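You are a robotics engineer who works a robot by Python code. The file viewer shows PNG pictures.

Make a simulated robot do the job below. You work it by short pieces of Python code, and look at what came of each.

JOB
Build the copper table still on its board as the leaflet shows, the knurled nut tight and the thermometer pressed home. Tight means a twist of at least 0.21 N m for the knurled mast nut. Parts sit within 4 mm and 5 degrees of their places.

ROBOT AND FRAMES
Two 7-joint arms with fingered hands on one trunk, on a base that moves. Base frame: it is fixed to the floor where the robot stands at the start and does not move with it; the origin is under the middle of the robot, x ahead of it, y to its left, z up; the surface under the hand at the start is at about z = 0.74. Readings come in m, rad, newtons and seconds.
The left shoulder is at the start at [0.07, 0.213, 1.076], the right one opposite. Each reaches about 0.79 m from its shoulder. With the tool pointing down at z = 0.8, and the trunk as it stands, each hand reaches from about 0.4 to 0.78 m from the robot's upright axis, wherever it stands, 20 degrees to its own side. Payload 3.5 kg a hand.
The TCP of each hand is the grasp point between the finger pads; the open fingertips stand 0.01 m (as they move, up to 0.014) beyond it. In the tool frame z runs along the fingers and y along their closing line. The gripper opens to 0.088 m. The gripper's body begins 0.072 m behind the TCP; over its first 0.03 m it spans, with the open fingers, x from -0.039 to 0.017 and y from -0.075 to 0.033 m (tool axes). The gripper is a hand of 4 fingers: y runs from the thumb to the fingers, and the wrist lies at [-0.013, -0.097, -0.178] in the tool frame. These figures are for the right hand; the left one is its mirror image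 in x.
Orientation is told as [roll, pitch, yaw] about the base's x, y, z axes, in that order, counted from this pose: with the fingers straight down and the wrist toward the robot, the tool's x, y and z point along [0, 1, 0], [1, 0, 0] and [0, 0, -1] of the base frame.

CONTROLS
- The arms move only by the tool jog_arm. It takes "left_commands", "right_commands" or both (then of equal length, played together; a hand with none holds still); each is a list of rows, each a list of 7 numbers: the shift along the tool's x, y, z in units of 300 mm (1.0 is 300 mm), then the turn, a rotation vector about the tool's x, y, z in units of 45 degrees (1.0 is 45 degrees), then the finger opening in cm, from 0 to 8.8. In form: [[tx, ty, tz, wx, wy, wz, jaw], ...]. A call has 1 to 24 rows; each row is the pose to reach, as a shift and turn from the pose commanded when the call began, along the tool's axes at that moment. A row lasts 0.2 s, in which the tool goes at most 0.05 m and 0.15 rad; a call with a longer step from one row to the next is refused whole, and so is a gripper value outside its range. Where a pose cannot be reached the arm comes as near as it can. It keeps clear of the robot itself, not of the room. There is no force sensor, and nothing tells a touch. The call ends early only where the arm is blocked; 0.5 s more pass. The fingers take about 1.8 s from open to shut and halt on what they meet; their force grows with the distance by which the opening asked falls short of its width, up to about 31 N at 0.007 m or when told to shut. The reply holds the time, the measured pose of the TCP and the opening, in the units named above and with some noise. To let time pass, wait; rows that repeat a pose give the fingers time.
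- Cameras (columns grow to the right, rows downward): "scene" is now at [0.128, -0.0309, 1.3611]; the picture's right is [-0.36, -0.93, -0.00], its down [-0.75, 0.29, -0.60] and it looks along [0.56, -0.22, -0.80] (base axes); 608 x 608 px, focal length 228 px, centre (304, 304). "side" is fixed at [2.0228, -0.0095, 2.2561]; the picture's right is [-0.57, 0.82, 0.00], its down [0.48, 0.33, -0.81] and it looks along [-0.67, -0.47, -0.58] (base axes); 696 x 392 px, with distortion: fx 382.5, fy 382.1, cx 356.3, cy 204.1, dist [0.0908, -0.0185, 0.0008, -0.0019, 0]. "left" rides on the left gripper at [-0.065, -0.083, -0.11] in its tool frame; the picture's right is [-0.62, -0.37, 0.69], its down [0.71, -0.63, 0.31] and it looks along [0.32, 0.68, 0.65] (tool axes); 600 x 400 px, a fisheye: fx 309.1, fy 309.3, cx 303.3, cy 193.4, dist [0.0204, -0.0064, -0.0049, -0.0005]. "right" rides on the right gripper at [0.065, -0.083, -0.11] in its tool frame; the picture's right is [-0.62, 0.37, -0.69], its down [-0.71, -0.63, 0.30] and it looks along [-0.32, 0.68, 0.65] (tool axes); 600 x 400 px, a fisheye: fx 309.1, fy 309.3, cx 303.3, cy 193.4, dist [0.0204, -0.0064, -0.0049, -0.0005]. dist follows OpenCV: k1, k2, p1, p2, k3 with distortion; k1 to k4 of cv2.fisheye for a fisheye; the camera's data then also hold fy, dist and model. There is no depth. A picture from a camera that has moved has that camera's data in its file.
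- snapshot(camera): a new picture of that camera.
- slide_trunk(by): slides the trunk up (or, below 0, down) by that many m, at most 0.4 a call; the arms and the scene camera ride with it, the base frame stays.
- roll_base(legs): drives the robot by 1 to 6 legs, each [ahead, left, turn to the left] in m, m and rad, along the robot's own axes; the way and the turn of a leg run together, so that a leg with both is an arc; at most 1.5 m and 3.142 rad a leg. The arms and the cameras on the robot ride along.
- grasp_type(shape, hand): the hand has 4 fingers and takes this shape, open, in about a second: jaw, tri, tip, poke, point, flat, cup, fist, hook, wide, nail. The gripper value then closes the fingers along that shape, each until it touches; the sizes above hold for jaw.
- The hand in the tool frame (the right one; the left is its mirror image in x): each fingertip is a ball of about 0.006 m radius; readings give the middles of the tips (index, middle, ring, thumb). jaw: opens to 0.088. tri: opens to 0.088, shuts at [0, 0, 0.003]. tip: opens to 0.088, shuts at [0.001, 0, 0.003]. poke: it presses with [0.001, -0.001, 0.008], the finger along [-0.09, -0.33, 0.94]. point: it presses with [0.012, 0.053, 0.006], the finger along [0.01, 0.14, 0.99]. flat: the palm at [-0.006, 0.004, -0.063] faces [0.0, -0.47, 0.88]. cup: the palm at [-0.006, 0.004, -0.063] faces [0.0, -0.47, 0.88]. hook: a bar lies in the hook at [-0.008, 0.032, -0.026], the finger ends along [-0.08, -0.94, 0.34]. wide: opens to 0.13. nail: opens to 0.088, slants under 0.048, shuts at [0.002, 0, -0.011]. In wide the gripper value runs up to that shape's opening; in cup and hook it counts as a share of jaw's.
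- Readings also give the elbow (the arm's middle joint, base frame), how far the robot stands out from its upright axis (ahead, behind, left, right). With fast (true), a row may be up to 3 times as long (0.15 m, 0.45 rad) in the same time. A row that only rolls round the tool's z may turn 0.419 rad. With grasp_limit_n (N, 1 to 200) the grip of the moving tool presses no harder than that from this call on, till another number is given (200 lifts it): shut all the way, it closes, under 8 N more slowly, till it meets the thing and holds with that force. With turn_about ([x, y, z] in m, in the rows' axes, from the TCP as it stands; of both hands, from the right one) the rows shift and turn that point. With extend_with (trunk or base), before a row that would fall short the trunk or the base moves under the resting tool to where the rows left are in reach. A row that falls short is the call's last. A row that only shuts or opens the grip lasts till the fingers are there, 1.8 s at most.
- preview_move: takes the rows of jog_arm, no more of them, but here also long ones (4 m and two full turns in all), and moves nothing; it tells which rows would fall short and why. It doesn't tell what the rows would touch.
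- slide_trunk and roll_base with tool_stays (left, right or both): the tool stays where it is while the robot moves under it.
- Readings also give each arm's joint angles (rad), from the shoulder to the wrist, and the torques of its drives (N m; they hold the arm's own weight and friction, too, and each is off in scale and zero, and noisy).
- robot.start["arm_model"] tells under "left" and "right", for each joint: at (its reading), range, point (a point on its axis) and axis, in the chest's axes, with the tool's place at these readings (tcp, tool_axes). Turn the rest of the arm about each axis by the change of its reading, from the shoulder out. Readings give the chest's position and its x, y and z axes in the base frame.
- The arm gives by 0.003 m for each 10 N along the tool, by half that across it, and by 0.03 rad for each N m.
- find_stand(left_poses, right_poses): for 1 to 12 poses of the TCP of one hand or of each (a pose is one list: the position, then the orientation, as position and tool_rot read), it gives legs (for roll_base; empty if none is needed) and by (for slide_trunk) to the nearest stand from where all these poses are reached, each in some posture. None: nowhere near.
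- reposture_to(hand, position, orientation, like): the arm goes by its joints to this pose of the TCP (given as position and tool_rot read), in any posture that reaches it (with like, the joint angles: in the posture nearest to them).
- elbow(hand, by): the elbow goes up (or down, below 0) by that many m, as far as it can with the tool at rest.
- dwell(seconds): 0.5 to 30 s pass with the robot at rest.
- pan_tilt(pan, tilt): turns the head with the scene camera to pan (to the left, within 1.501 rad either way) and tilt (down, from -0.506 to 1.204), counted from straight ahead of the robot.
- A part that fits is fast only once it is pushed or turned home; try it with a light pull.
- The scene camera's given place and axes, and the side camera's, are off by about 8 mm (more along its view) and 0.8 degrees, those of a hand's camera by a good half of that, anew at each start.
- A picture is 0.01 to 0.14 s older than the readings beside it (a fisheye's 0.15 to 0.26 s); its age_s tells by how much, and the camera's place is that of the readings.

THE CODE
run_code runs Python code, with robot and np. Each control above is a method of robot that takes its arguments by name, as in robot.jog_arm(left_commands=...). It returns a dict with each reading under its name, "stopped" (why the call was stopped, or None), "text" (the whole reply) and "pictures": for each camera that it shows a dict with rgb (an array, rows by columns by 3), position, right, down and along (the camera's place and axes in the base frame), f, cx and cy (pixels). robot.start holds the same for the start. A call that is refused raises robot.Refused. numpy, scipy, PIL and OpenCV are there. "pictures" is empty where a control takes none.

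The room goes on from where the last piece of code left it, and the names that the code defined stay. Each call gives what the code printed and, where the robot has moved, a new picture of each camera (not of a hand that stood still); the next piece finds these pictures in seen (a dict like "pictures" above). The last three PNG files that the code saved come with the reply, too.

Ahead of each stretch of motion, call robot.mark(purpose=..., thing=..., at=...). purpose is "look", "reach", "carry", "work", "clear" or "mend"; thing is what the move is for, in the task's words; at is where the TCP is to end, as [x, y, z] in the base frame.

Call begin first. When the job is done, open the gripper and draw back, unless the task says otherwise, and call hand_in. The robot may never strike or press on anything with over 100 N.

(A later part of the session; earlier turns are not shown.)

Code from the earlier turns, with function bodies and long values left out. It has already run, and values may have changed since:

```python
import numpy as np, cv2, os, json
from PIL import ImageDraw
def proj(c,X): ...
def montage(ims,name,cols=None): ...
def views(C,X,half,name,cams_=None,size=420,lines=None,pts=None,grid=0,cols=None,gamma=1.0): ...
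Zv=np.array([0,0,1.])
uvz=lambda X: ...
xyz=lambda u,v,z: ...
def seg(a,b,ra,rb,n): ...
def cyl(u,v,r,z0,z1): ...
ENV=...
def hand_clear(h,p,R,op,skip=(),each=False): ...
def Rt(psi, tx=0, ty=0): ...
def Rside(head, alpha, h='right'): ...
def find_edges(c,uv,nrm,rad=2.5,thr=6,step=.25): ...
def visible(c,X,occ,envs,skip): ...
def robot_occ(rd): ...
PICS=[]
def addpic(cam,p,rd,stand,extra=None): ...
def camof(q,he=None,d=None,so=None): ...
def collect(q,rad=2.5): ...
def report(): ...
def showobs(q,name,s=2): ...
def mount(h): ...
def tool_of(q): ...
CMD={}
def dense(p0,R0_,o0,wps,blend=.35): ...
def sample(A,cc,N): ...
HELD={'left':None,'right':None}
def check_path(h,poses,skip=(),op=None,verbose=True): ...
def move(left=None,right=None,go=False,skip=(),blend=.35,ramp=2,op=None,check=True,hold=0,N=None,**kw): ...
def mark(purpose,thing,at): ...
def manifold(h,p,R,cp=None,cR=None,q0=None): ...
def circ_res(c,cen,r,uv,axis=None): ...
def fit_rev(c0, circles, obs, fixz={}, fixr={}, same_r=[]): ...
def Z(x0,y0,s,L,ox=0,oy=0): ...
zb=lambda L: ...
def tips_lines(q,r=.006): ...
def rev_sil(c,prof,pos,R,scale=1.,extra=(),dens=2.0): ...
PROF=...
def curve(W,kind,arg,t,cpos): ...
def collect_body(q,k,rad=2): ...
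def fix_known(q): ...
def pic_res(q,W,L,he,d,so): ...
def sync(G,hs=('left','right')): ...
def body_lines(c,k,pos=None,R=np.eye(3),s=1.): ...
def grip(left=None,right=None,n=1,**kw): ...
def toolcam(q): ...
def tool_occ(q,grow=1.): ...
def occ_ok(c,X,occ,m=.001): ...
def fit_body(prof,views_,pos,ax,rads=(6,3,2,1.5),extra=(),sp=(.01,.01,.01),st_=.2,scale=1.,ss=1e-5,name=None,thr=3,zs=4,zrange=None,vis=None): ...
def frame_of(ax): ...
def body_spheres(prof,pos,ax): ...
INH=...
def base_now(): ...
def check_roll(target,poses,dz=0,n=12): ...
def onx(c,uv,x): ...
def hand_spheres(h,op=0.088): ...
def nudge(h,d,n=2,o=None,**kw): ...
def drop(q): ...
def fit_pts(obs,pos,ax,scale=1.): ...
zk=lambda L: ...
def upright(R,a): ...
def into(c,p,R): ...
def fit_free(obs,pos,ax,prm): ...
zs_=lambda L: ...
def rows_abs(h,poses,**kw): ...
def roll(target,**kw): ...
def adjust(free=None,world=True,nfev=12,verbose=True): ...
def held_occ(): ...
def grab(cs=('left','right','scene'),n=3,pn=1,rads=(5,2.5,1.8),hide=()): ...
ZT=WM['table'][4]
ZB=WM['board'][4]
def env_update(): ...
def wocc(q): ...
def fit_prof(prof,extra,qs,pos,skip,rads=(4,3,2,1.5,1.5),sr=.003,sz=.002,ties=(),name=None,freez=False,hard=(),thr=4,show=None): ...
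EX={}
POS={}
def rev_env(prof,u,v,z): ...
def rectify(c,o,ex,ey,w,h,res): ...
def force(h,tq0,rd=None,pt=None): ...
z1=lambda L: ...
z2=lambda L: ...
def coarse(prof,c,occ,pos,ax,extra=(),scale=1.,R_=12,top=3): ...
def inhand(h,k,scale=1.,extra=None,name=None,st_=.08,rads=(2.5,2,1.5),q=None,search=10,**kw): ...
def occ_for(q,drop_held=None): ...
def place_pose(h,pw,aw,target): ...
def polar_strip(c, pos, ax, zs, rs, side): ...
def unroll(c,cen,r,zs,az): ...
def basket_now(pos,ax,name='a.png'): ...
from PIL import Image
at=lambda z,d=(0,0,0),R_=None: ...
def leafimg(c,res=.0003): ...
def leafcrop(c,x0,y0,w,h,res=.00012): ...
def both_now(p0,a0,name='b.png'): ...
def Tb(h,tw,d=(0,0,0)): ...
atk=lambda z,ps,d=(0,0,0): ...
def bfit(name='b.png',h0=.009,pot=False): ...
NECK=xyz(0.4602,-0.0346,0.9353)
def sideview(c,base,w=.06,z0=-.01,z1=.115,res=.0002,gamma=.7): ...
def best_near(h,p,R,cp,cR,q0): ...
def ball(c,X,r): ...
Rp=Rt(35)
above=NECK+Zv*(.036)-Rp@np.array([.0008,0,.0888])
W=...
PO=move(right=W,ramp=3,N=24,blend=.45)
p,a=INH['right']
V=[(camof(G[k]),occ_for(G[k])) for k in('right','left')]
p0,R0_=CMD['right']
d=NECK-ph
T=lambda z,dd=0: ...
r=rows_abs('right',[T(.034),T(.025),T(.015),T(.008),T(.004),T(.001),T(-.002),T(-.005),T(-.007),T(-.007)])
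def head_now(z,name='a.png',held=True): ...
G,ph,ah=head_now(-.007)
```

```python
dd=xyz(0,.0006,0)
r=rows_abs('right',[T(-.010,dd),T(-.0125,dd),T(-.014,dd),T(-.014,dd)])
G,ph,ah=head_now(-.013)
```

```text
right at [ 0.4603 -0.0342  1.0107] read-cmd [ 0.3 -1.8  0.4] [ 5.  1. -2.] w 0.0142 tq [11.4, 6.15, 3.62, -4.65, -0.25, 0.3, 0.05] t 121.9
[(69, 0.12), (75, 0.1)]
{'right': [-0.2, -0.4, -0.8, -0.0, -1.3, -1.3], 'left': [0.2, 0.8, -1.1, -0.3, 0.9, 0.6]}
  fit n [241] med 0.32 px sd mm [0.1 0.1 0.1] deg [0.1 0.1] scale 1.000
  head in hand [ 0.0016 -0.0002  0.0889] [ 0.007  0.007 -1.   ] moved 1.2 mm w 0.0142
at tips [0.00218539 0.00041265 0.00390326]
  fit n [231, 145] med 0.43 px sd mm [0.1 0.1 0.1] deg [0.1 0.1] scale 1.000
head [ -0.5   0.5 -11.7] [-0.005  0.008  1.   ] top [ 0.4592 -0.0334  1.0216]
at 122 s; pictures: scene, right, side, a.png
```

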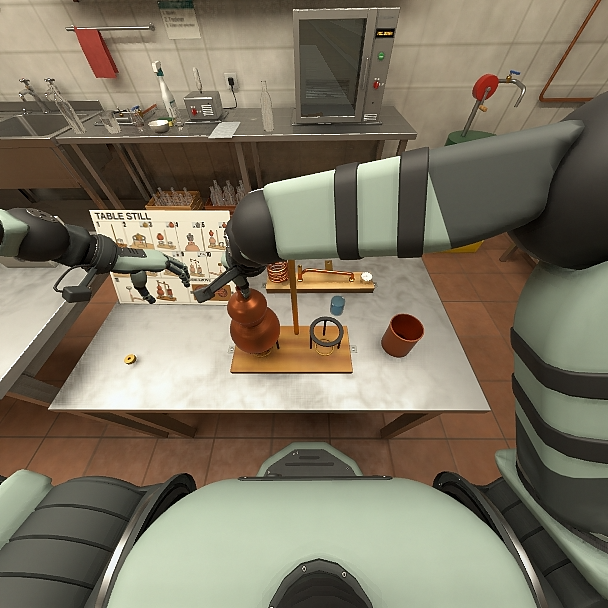

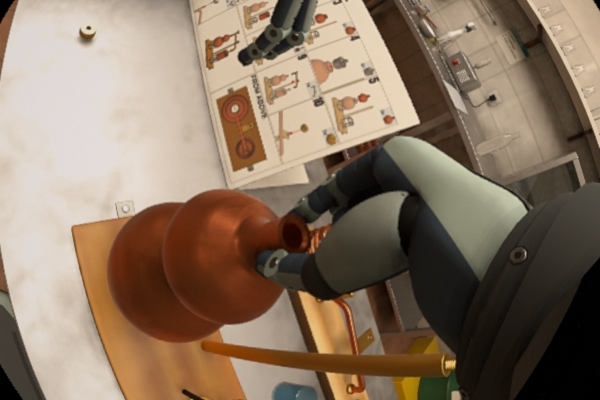

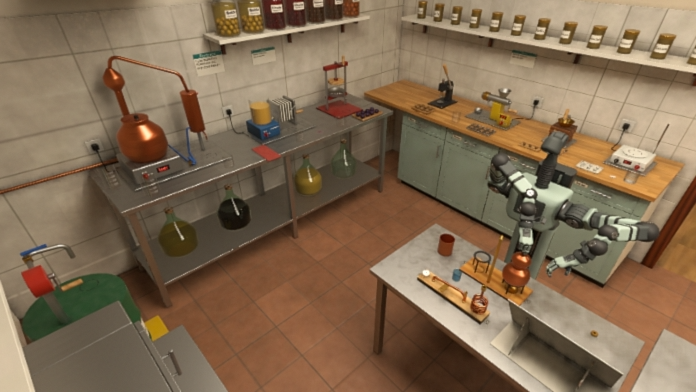

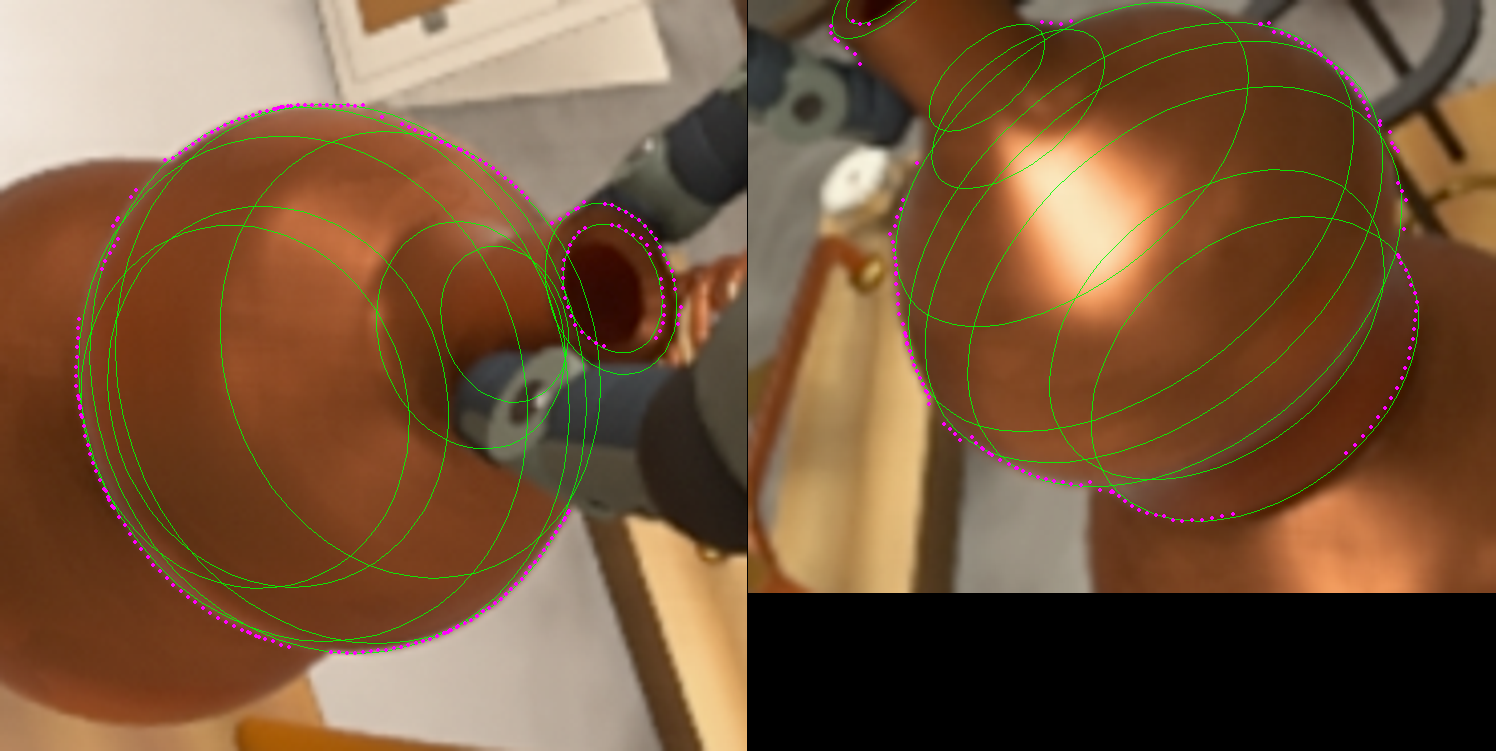

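```python
sync(G,('right',))
mark('clear','head',CMD['right'][0]+Zv*.03)
r=grip(right=.042,n=2); HELD['right']=None
G,ph,ah=head_now(-.012,held=False)
```

```text
sync right [-0.4 -1.3  2. ] [ 0. -1. -3.]
right w 0.0407 [[-0.0001, 0.0268, 0.004], [-0.0068, -0.0034, -0.0401], [-0.021, -0.0058, -0.0476], [0.0, -0.0281, 0.0036]] [ 0.7 -0.5 -1.7] t 123.6
[]
[(71, 0.1), (90, 0.13)]
{'right': [-0.3, -0.8, -0.7, -0.1, -1.2, -1.2], 'left': [0.2, 0.9, -1.1, -0.2, 1.0, 0.7]}
  fit n [239, 156] med 0.33 px sd mm [0.1 0.1 0.1] deg [0.1 0.1] scale 1.000
head [ -0.3   0.1 -11.8] [-0.001  0.005  1.   ] top [ 0.4598 -0.034   1.0215]
at 124 s; pictures: scene, right, side, a.png
```

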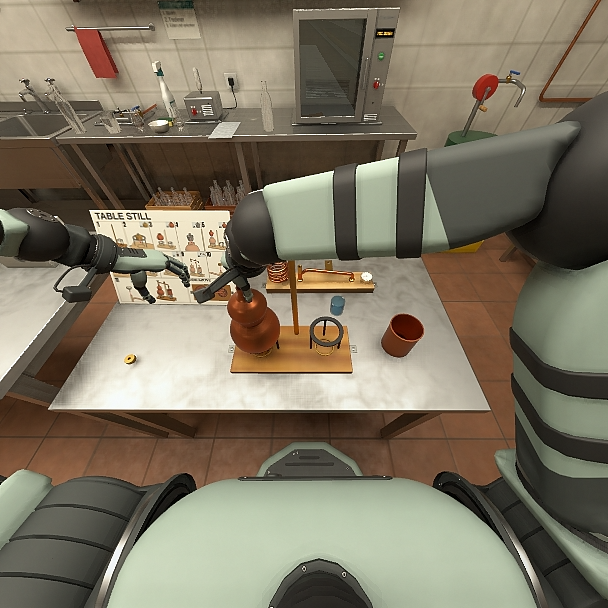

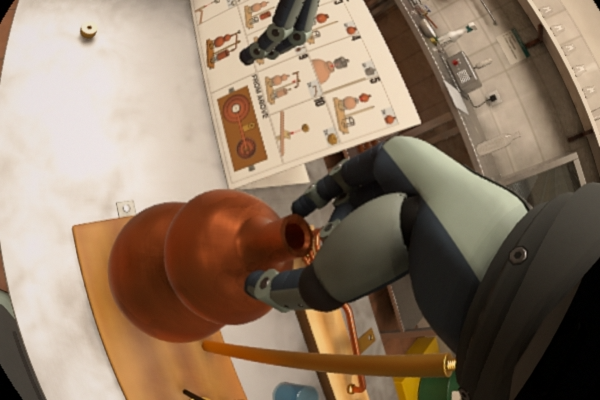

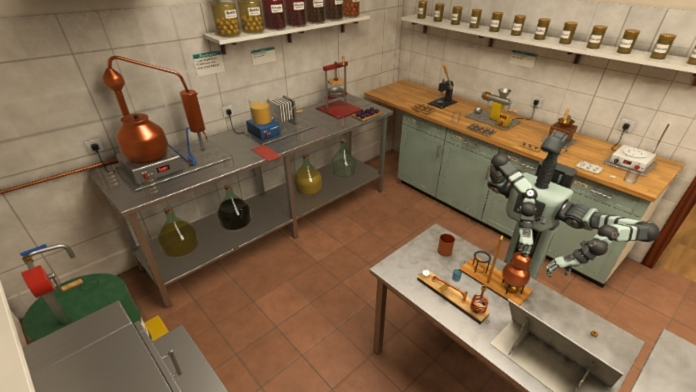

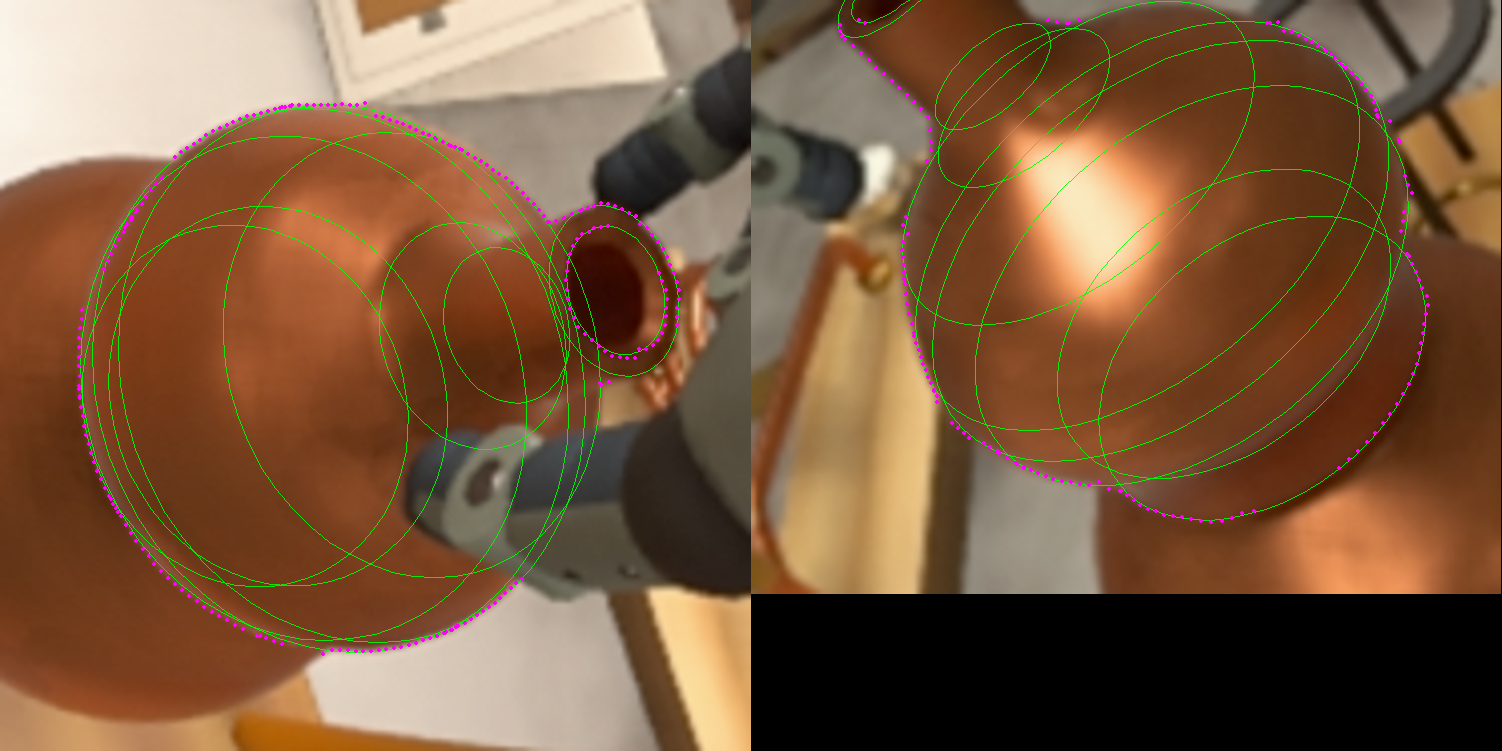

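```python
sync(G,('right',))
POS['headS']=ph.copy(); SPOUT=xyz(.4600,-.0343,1.0215)
ENV['head']=rev_env(PROF['head'],.460,-.0344,.9235)
GB=xyz(0.6005,-0.2658,ZT); CB=xyz(.472,-.4323,ZT); MB=xyz(.508,-.1364,1.0)
def near(X,n=6,cams=('left','right'),lo=0):
    out=[]
    for i,q in enumerate(PICS):
        if q['cam'] not in cams or i<lo: continue
        c=camof(q); uv=proj(c,X)[0]; d=np.linalg.norm(X-c['position'])
        if not(15<uv[0]<c['rgb'].shape[1]-15 and 15<uv[1]<c['rgb'].shape[0]-15): continue
        if (X-c['position'])@c['along']<0: continue
        if not occ_ok(c,X[None],q['occ'])[0]: continue
        out.append((round(d,3),i))
    return sorted(out)[:n]
for nm,X in(('glass',GB+Zv*.03),('cooler',CB+Zv*.06),('mast',MB+Zv*.06),('coil',xyz(.7209,-.0703,.86)),('pipe',xyz(.72,-.24,.80)),('thermo',xyz(.7204,-.379,.78)),('nut',xyz(.4244,.3405,.75))): print(nm,near(X,14))
```

```text
sync right [-0.1  0.1 -0.9] [-0.  2.  1.]
glass [(np.float64(0.175), 40), (np.float64(0.323), 25), (np.float64(0.326), 38), (np.float64(0.371), 36), (np.float64(0.381), 34), (np.float64(0.461), 72), (np.float64(0.466), 70), (np.float64(0.471), 68), (np.float64(0.557), 5), (np.float64(0.581), 2), (np.float64(0.585), 74), (np.float64(0.586), 39), (np.float64(0.586), 48), (np.float64(0.586), 51)]
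cooler [(np.float64(0.528), 2)]
mast [(np.float64(0.222), 80), (np.float64(0.322), 2)]
coil [(np.float64(0.36), 31), (np.float64(0.362), 27), (np.float64(0.364), 24), (np.float64(0.376), 36), (np.float64(0.384), 34), (np.float64(0.486), 61), (np.float64(0.486), 74), (np.float64(0.486), 81), (np.float64(0.486), 84), (np.float64(0.486), 86), (np.float64(0.486), 88), (np.float64(0.487), 39), (np.float64(0.487), 42), (np.float64(0.487), 45)]
pipe [(np.float64(0.366), 25), (np.float64(0.367), 19), (np.float64(0.37), 38), (np.float64(0.498), 56), (np.float64(0.498), 58), (np.float64(0.501), 60), (np.float64(0.502), 62), (np.float64(0.503), 49), (np.float64(0.504), 46), (np.float64(0.506), 72), (np.float64(0.51), 70), (np.float64(0.512), 66), (np.float64(0.514), 64), (np.float64(0.516), 68)]
thermo [(np.float64(0.238), 21), (np.float64(0.242), 40), (np.float64(0.254), 23), (np.float64(0.258), 73), (np.float64(0.272), 76), (np.float64(0.335), 19), (np.float64(0.378), 25), (np.float64(0.381), 38), (np.float64(0.553), 5), (np.float64(0.599), 68), (np.float64(0.639), 2), (np.float64(0.651), 6), (np.float64(0.717), 42), (np.float64(0.717), 74)]
nut [(np.float64(0.324), 33), (np.float64(0.52), 62), (np.float64(0.538), 85), (np.float64(0.538), 87), (np.float64(0.541), 43), (np.float64(0.543), 24), (np.float64(0.543), 83), (np.float64(0.575), 80)]
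at 124 s; pictures: none, as the robot has not moved
```

```python
def sheet(idx,X,half,name,size=380,cols=4,gamma=.7,lines=None):
    ims=[]
    for i in idx:
        v=views([camof(PICS[i])],X,half,None,size=size,gamma=gamma,lines=lines)
        if v: ImageDraw.Draw(v[0]).text((5,5),str(i),fill=(0,255,0))
        ims+=v
    montage(ims,name,cols)
sheet((40,21,23,25,36,72,5,75,2,4,26,80),GB+Zv*.03,.045,'a.png')
sheet((2,0,4,9,26,75,77,82,80,3,5,6),CB+Zv*.055,.075,'b.png')
sheet((80,83,85,87,2,72,82,25),MB+Zv*.055,.03,'c.png')
```

```text
at 124 s; pictures: a.png, b.png, c.png
```

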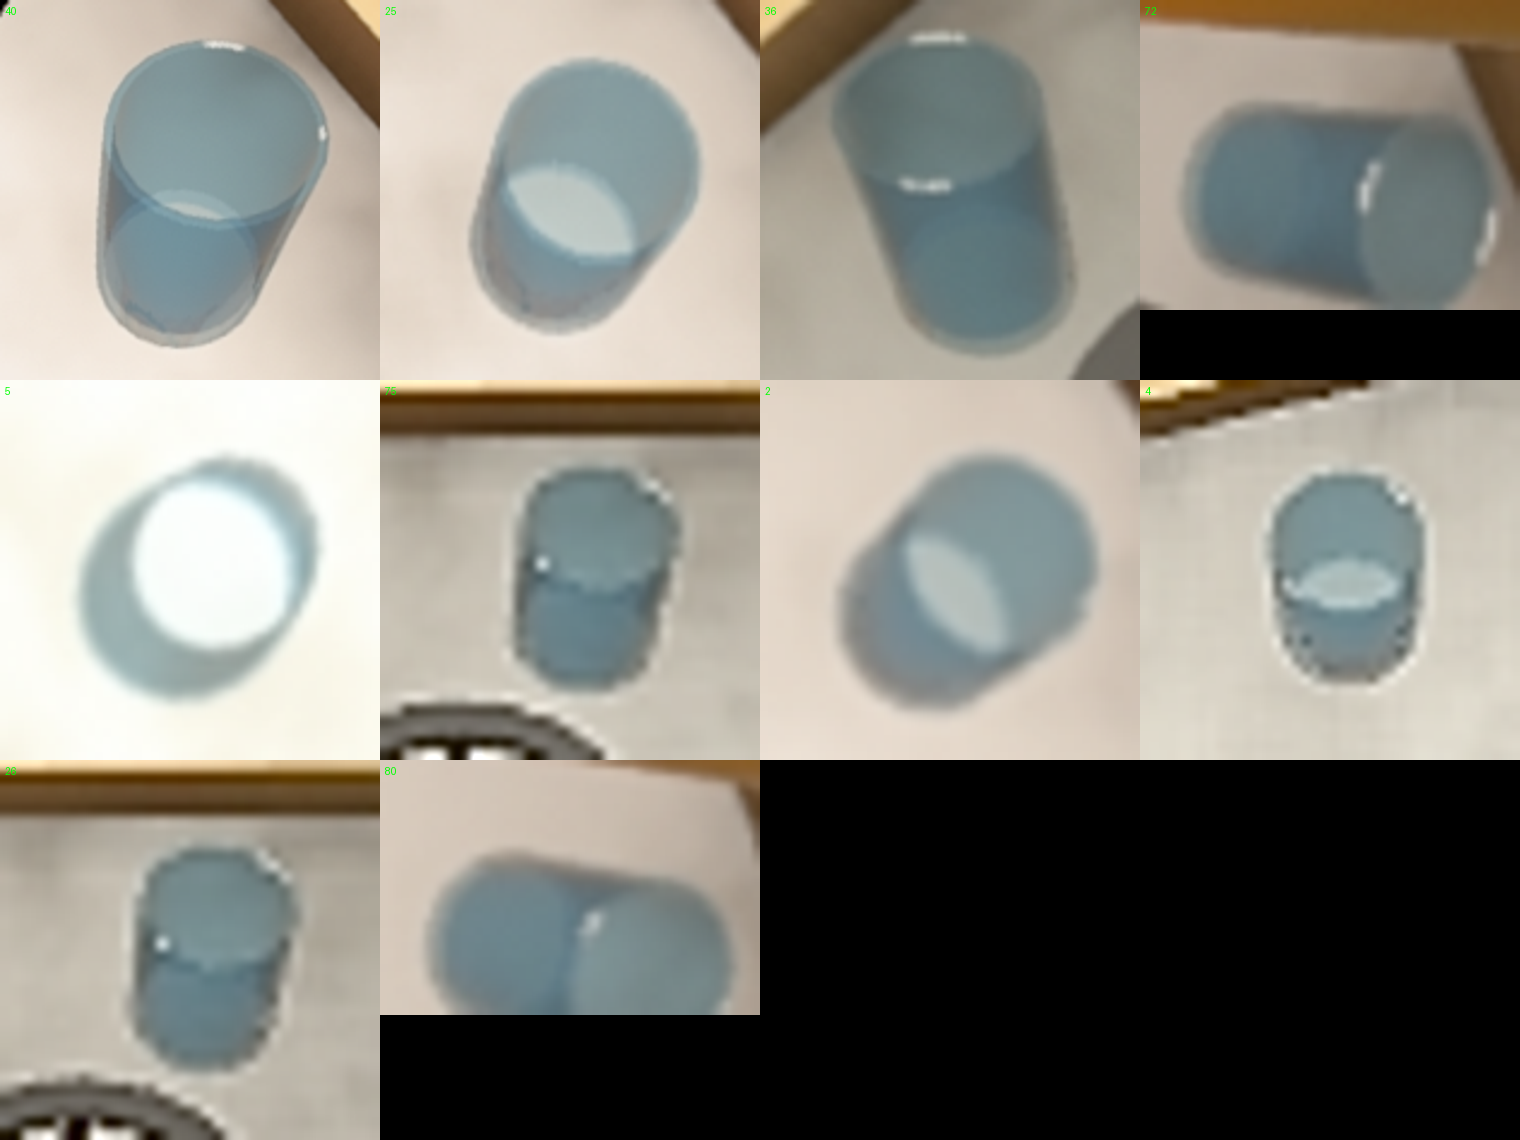

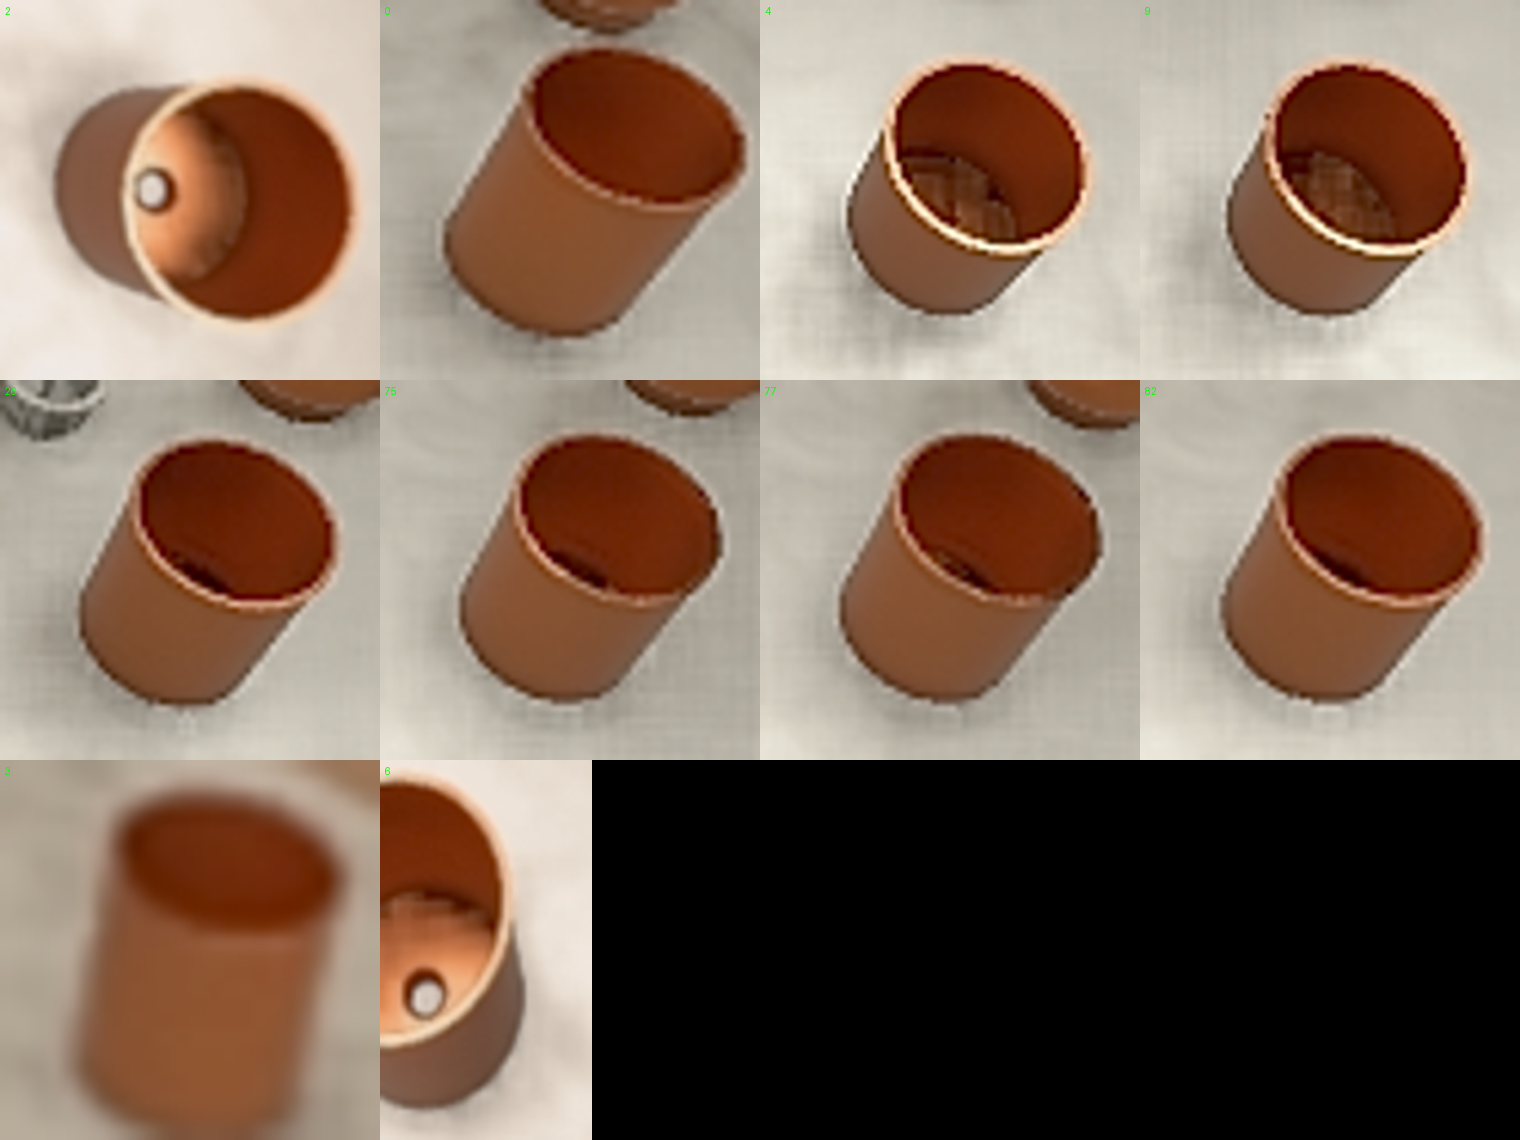

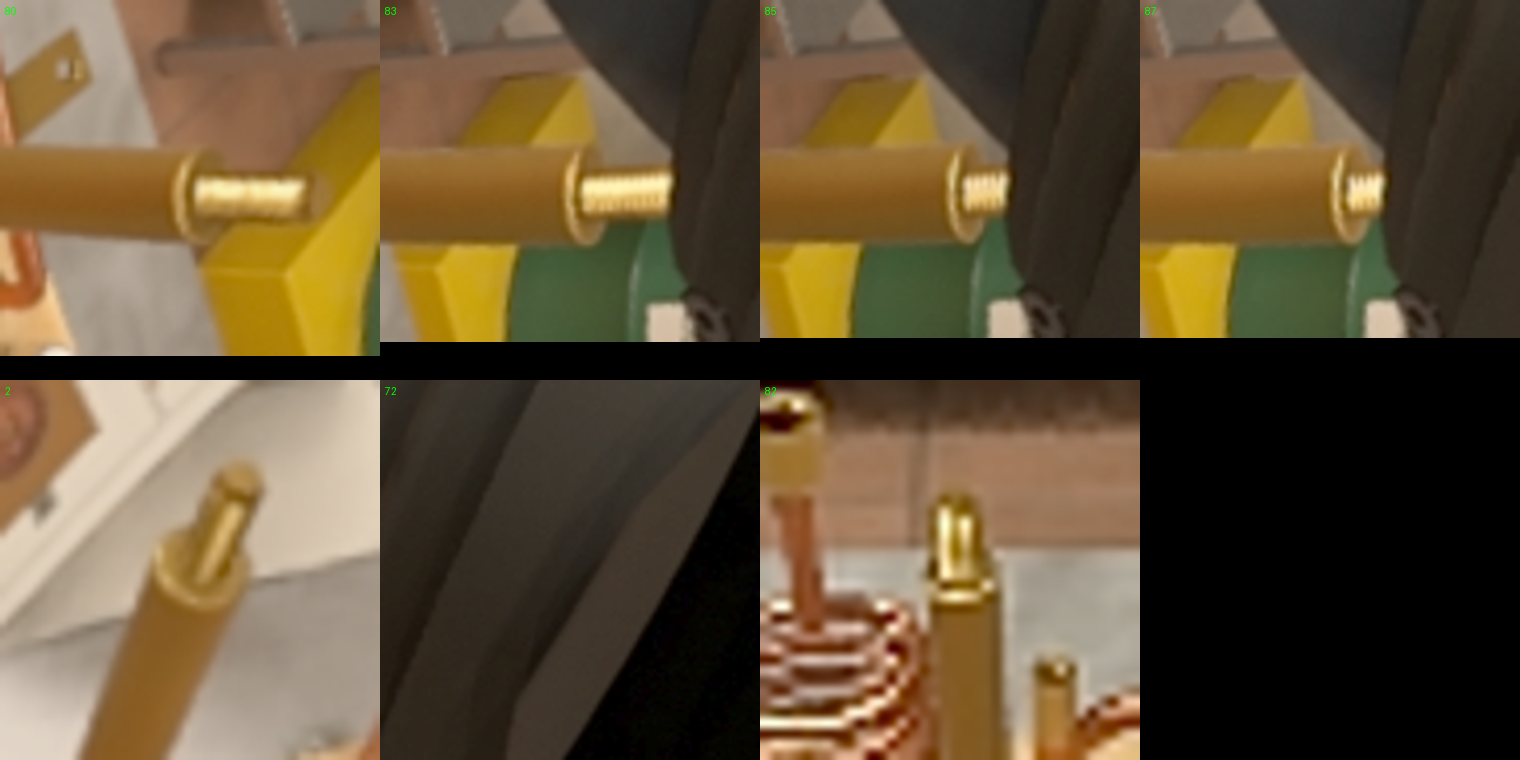

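```python
POS['glass'],PROF['glass'],EX['glass']=fit_prof([(.0205,0),(.022,.0587)],[],[PICS[i] for i in(40,25,38,36,34,72,5,2,4,26,75,70)],GB,('glass','basket'),name='a.png',show=6)
POS['cooler'],PROF['cooler'],EX['cooler']=fit_prof([(.041,0),(.042,.1076)],[(.039,.1076)],[PICS[i] for i in(2,6,0,4,9,26,75,77,82)],CB,('cooler',),ties=((1,2,1),),name='b.png',show=6)
montage([sideview(camof(PICS[i]),xyz(.508,-.1364,1.0),w=.02,z0=.035,z1=.09,res=.0001) for i in(80,83,2,82)],'c.png',4)
```

```text
pos [ 0.6004 -0.2678  0.7401] n [187, 94, 92, 80, 84, 44, 53, 52, 34, 31, 32, 44] med 0.25
[[0.0213, 0.0], [0.0229, 0.0547]]
pos [ 0.4723 -0.4334  0.7401] n [176, 86, 105, 125, 124, 114, 112, 111, 114] med 0.27
[[0.041, 0.0], [0.0403, 0.1069], [0.0402, 0.1069]]
at 124 s; pictures: a.png, b.png, c.png
```

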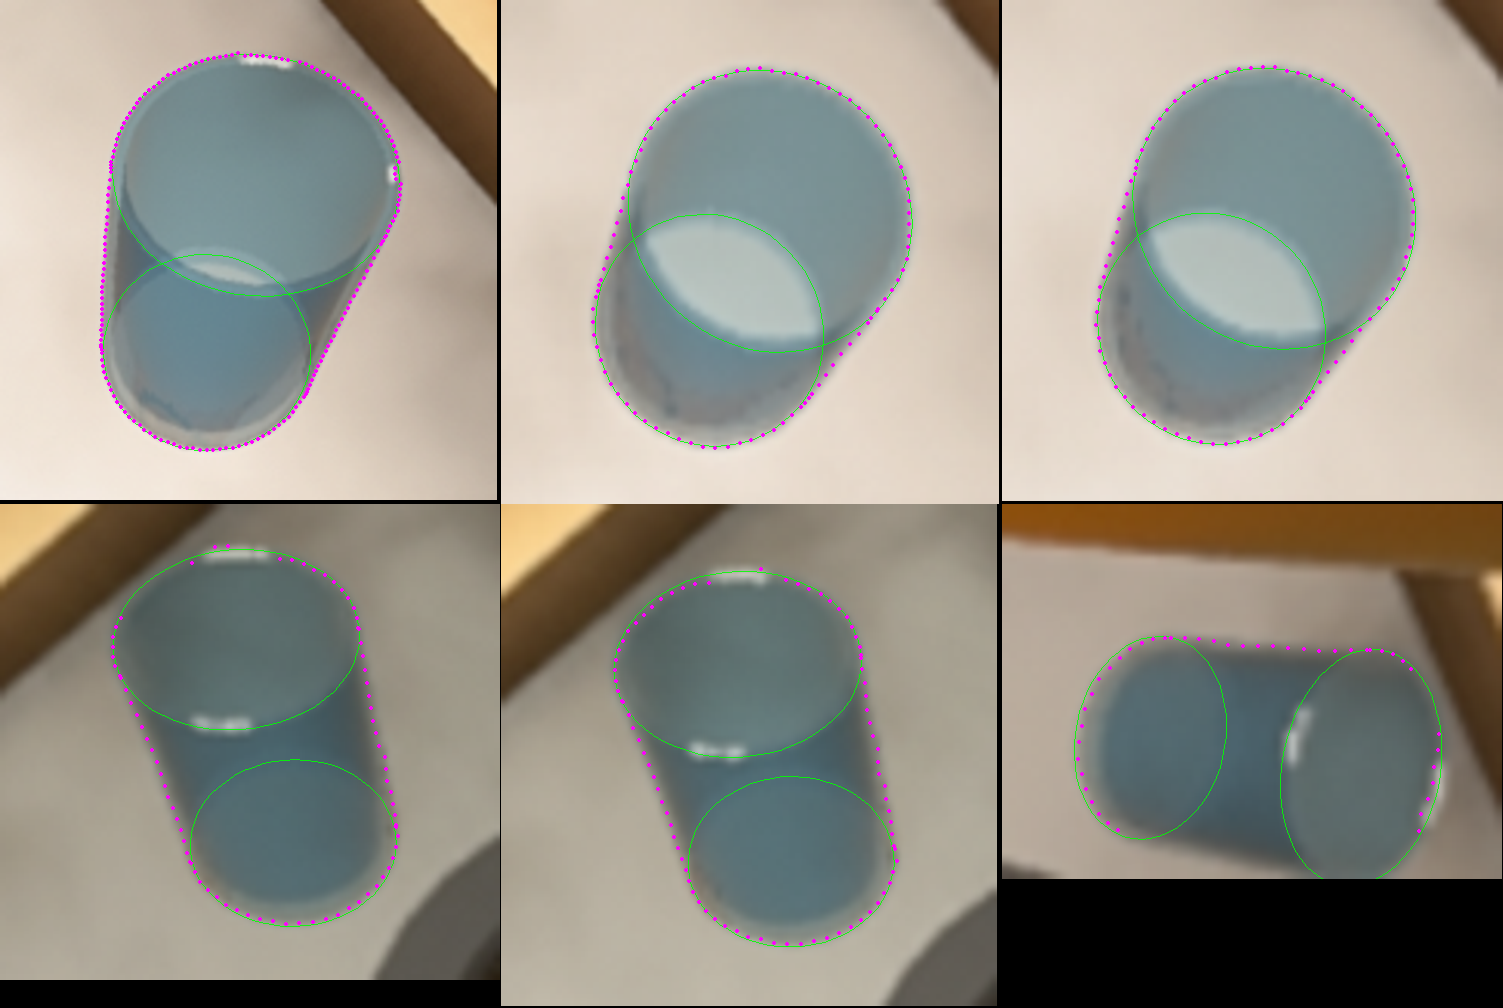

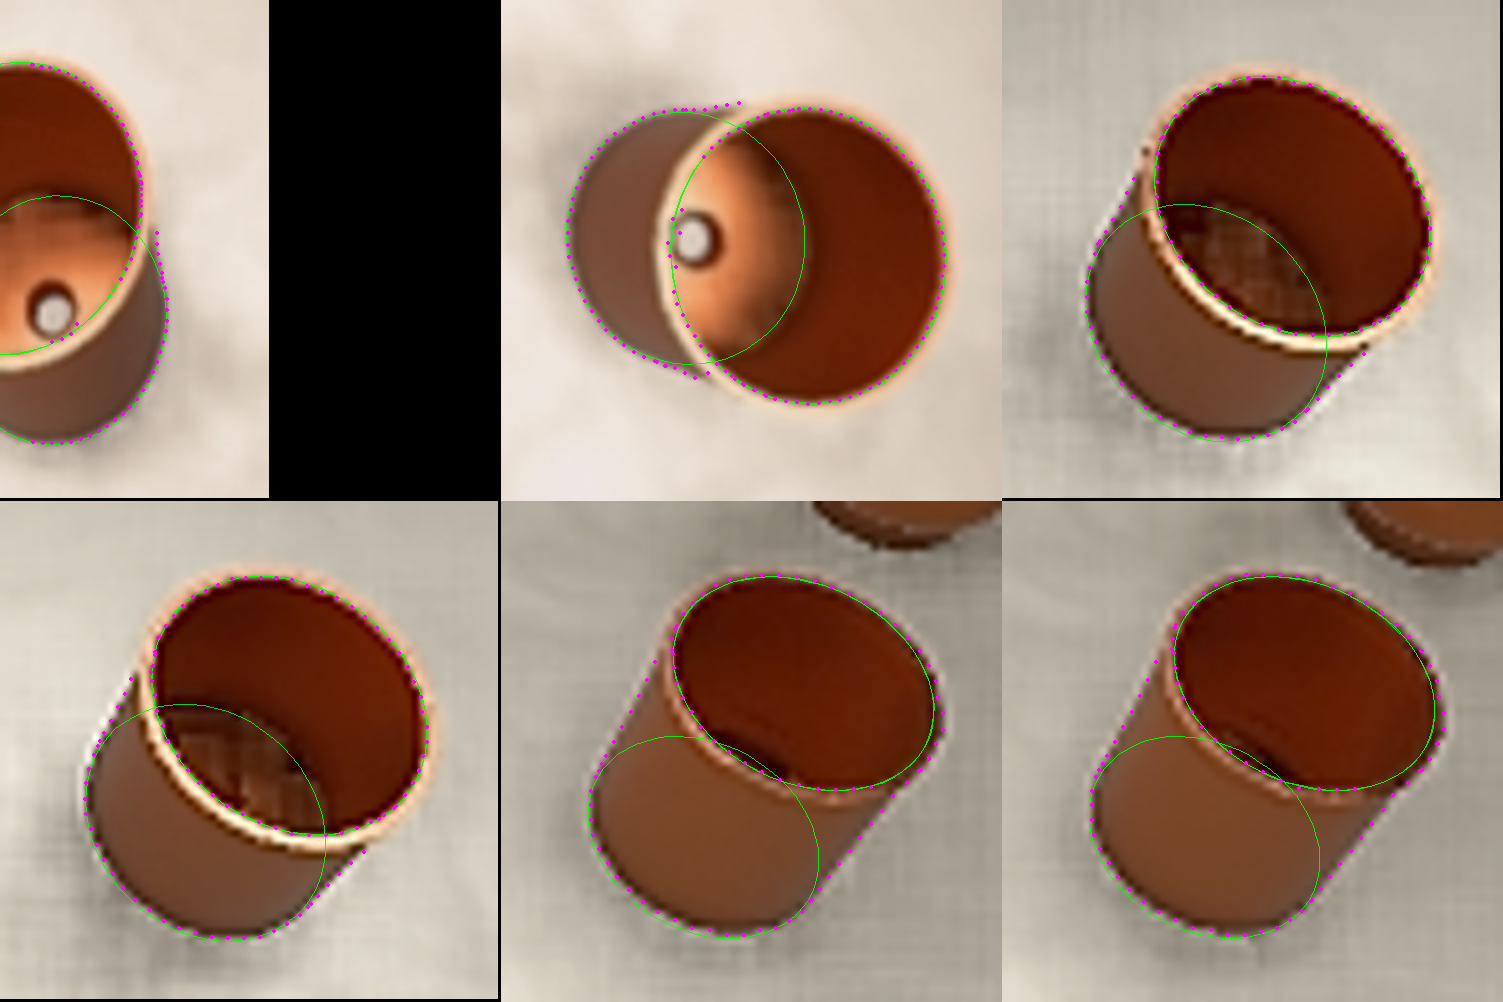

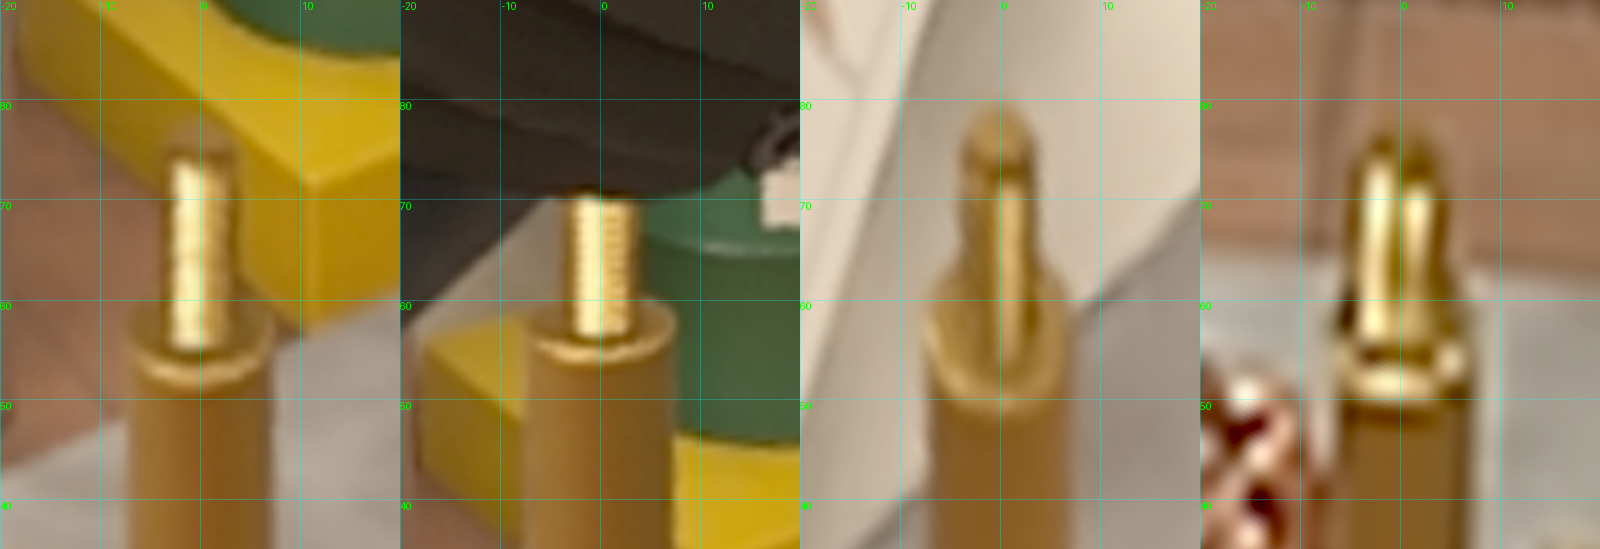

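```python
c=toolcam(G['right'])
def plane_x(c,x0,y0=-.05,y1=.06,z0=-.07,z1=.02,res=.00014):
    im=rectify(c,np.array([x0,y0,z0]),np.array([0,1.,0]),np.array([0,0,1.]),y1-y0,z1-z0,res); im=Image.fromarray(((np.array(im)/255.)**.6*255).astype(np.uint8)); d=ImageDraw.Draw(im,'RGBA')
    for y in np.arange(y0,y1,.01): d.line([(y-y0)/res,0,(y-y0)/res,im.size[1]],fill=(0,255,255,70)); d.text(((y-y0)/res+2,0),'%d'%round(y*1000),fill=(0,255,0))
    for z in np.arange(z0,z1,.01): d.line([0,(z-z0)/res,im.size[0],(z-z0)/res],fill=(0,255,255,70)); d.text((0,(z-z0)/res),'%d'%round(z*1000),fill=(0,255,0))
    return im
montage([plane_x(c,.001),plane_x(c,-.008)],'a.png',2)
hp=CMD['right'][0]+CMD['right'][1]@np.array([0,0,-.03])
sheet((77,79,82),xyz(.62,-.56,.86),.06,'b.png',size=500,cols=3)
```

```text
at 124 s; pictures: a.png, b.png
```

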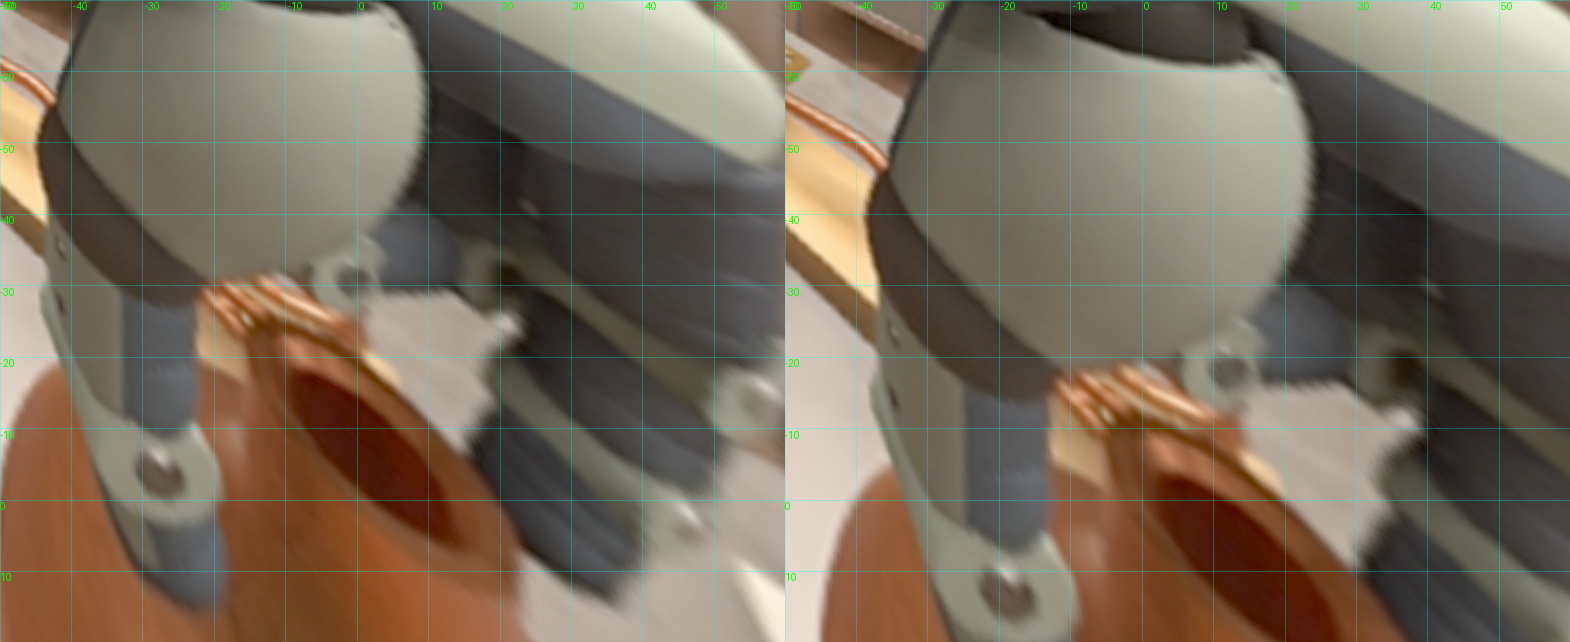

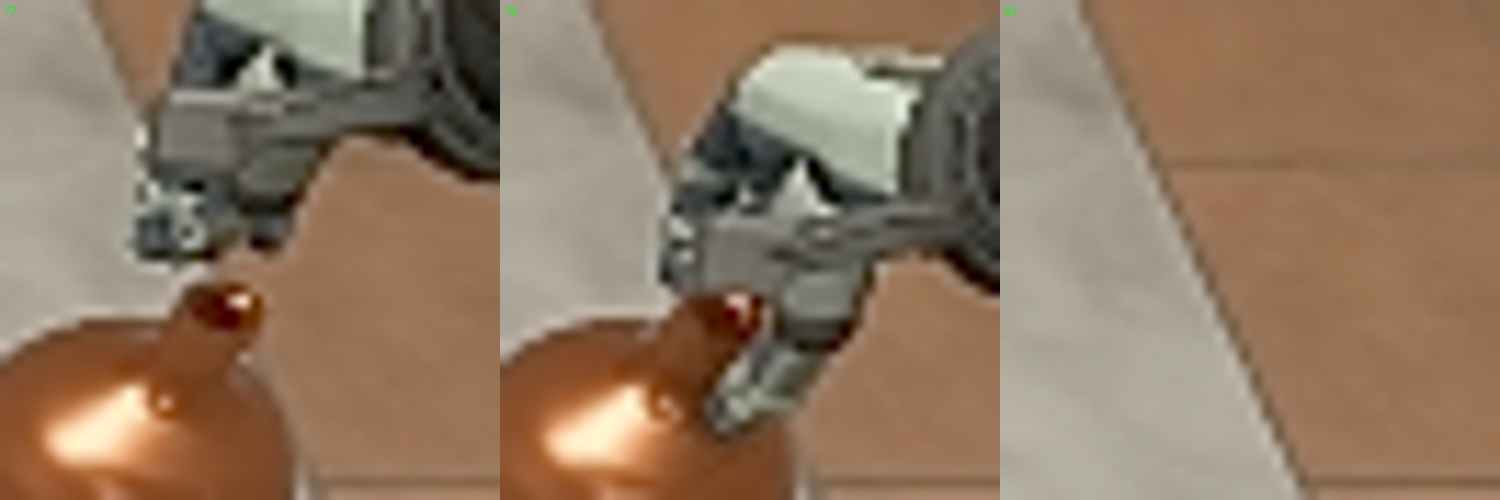

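```python
SHAPE={'left':'jaw','right':'tip'}
hand_spheres_jaw=hand_spheres
def hand_spheres(h,op=0.088):
    if SHAPE[h] in('jaw','wide'): return hand_spheres_jaw(h,op)
    S=[]; w=op/2+.006; f=op/0.088
    K=(.008,0.019,-0.062); Pp=(.004,0.0255+0.013*f,-0.026-0.0055*f); Dp=(.002,0.0175+.029*f,-.007-.0045*f); T=(.0007,w,0.003)
    S+=seg(K,Pp,.0085,.007,6)+seg(Pp,Dp,.007,.0062,4)[1:]+seg(Dp,T,.0062,.006,3)[1:]
    for x0,x1,dz in[(-.008,-.010,0),(-.021,-.028,-.005)]:
        K=(x1,.019,-.062); Pp=((x0+x1)/2,.026,-.027+dz); Dp=(x0,.003,-.027+dz); T=(x0,-.004,-.04+dz*1.4)
        S+=seg(K,Pp,.0085,.007,6)+seg(Pp,Dp,.007,.0062,4)[1:]+seg(Dp,T,.0062,.006,3)[1:]
    J=hand_spheres_jaw('right',op); S=np.r_[np.array(S),J[33:]]
    if h=='left': S[:,0]*=-1
    return S
print(len(hand_spheres_jaw('right',.04)),hand_spheres_jaw('right',.04)[31:35])
gu,gv,_=uvz(POS['glass']); ENV['glass']=[cyl(gu,gv,.023,ZT,ZT+.0547)]
cu,cv,_=uvz(POS['cooler']); ENV['cooler']=[cyl(cu,cv,.043,ZT,ZT+.107)]
ENV['mast']=[cyl(.508,-.1364,.0075,ZB,1.0575),cyl(.508,-.1364,.004,1.0575,1.0765)]
SEAT=xyz(.4599,-.2193,ZB)
def gpose(base,head,al,hgt=.038,back=.003):
    R_=Rside(head,al); f=xyz(np.cos(np.radians(head)),np.sin(np.radians(head)),0)
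    return base+Zv*hgt-f*back-R_@np.array([.0005,0,.003]),R_
for al in(15,20,25,30,35):
    for hd in(-8,0,8):
        out=[]
        for du,dz in((0,0),(0,.008),(-.03,.008),(-.05,.008)):
            p_,R_=gpose(SEAT+xyz(du*np.cos(np.radians(hd)),du*np.sin(np.radians(hd)),dz),hd,al); out.append(hand_clear('right',p_,R_,.052 if dz==0 else .043,each=True))
        print(al,hd,[{k:float(v) for k,v in o.items() if v<.015} for o in out])
```

```text
68 [[-0.023       0.02834091 -0.00302273  0.0061    ]
 [-0.023       0.026       0.003       0.006     ]
 [ 0.         -0.014      -0.072       0.016     ]
 [ 0.0005     -0.017875   -0.06375     0.014375  ]]
15 -8 [{'ringR': -0.001}, {'ringR': 0.002}, {}, {}]
15 0 [{'ringR': -0.001}, {'ringR': 0.004}, {}, {}]
15 8 [{'ringR': -0.002}, {'ringR': 0.001}, {}, {}]
20 -8 [{'ringR': -0.001}, {'ringR': 0.002}, {}, {}]
20 0 [{'ringR': -0.001}, {'ringR': 0.004}, {}, {}]
20 8 [{'ringR': -0.002}, {'ringR': 0.001}, {}, {}]
25 -8 [{'ringR': -0.001}, {'ringR': 0.002}, {}, {}]
25 0 [{'ringR': -0.001}, {'ringR': 0.004}, {}, {}]
25 8 [{'ringR': -0.002}, {'ringR': 0.001}, {}, {}]
30 -8 [{'ringR': -0.001}, {'ringR': 0.002}, {}, {}]
30 0 [{'ringR': -0.001}, {'ringR': 0.004}, {}, {}]
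30 8 [{'ringR': -0.002}, {'ringR': 0.001}, {}, {}]
35 -8 [{'ringR': -0.001}, {'ringR': 0.001}, {}, {}]
35 0 [{'ringR': -0.001}, {'ringR': 0.001}, {}, {}]
35 8 [{'ringR': -0.003}, {'ringR': 0.001}, {}, {}]
at 124 s; pictures: none, as the robot has not moved
```

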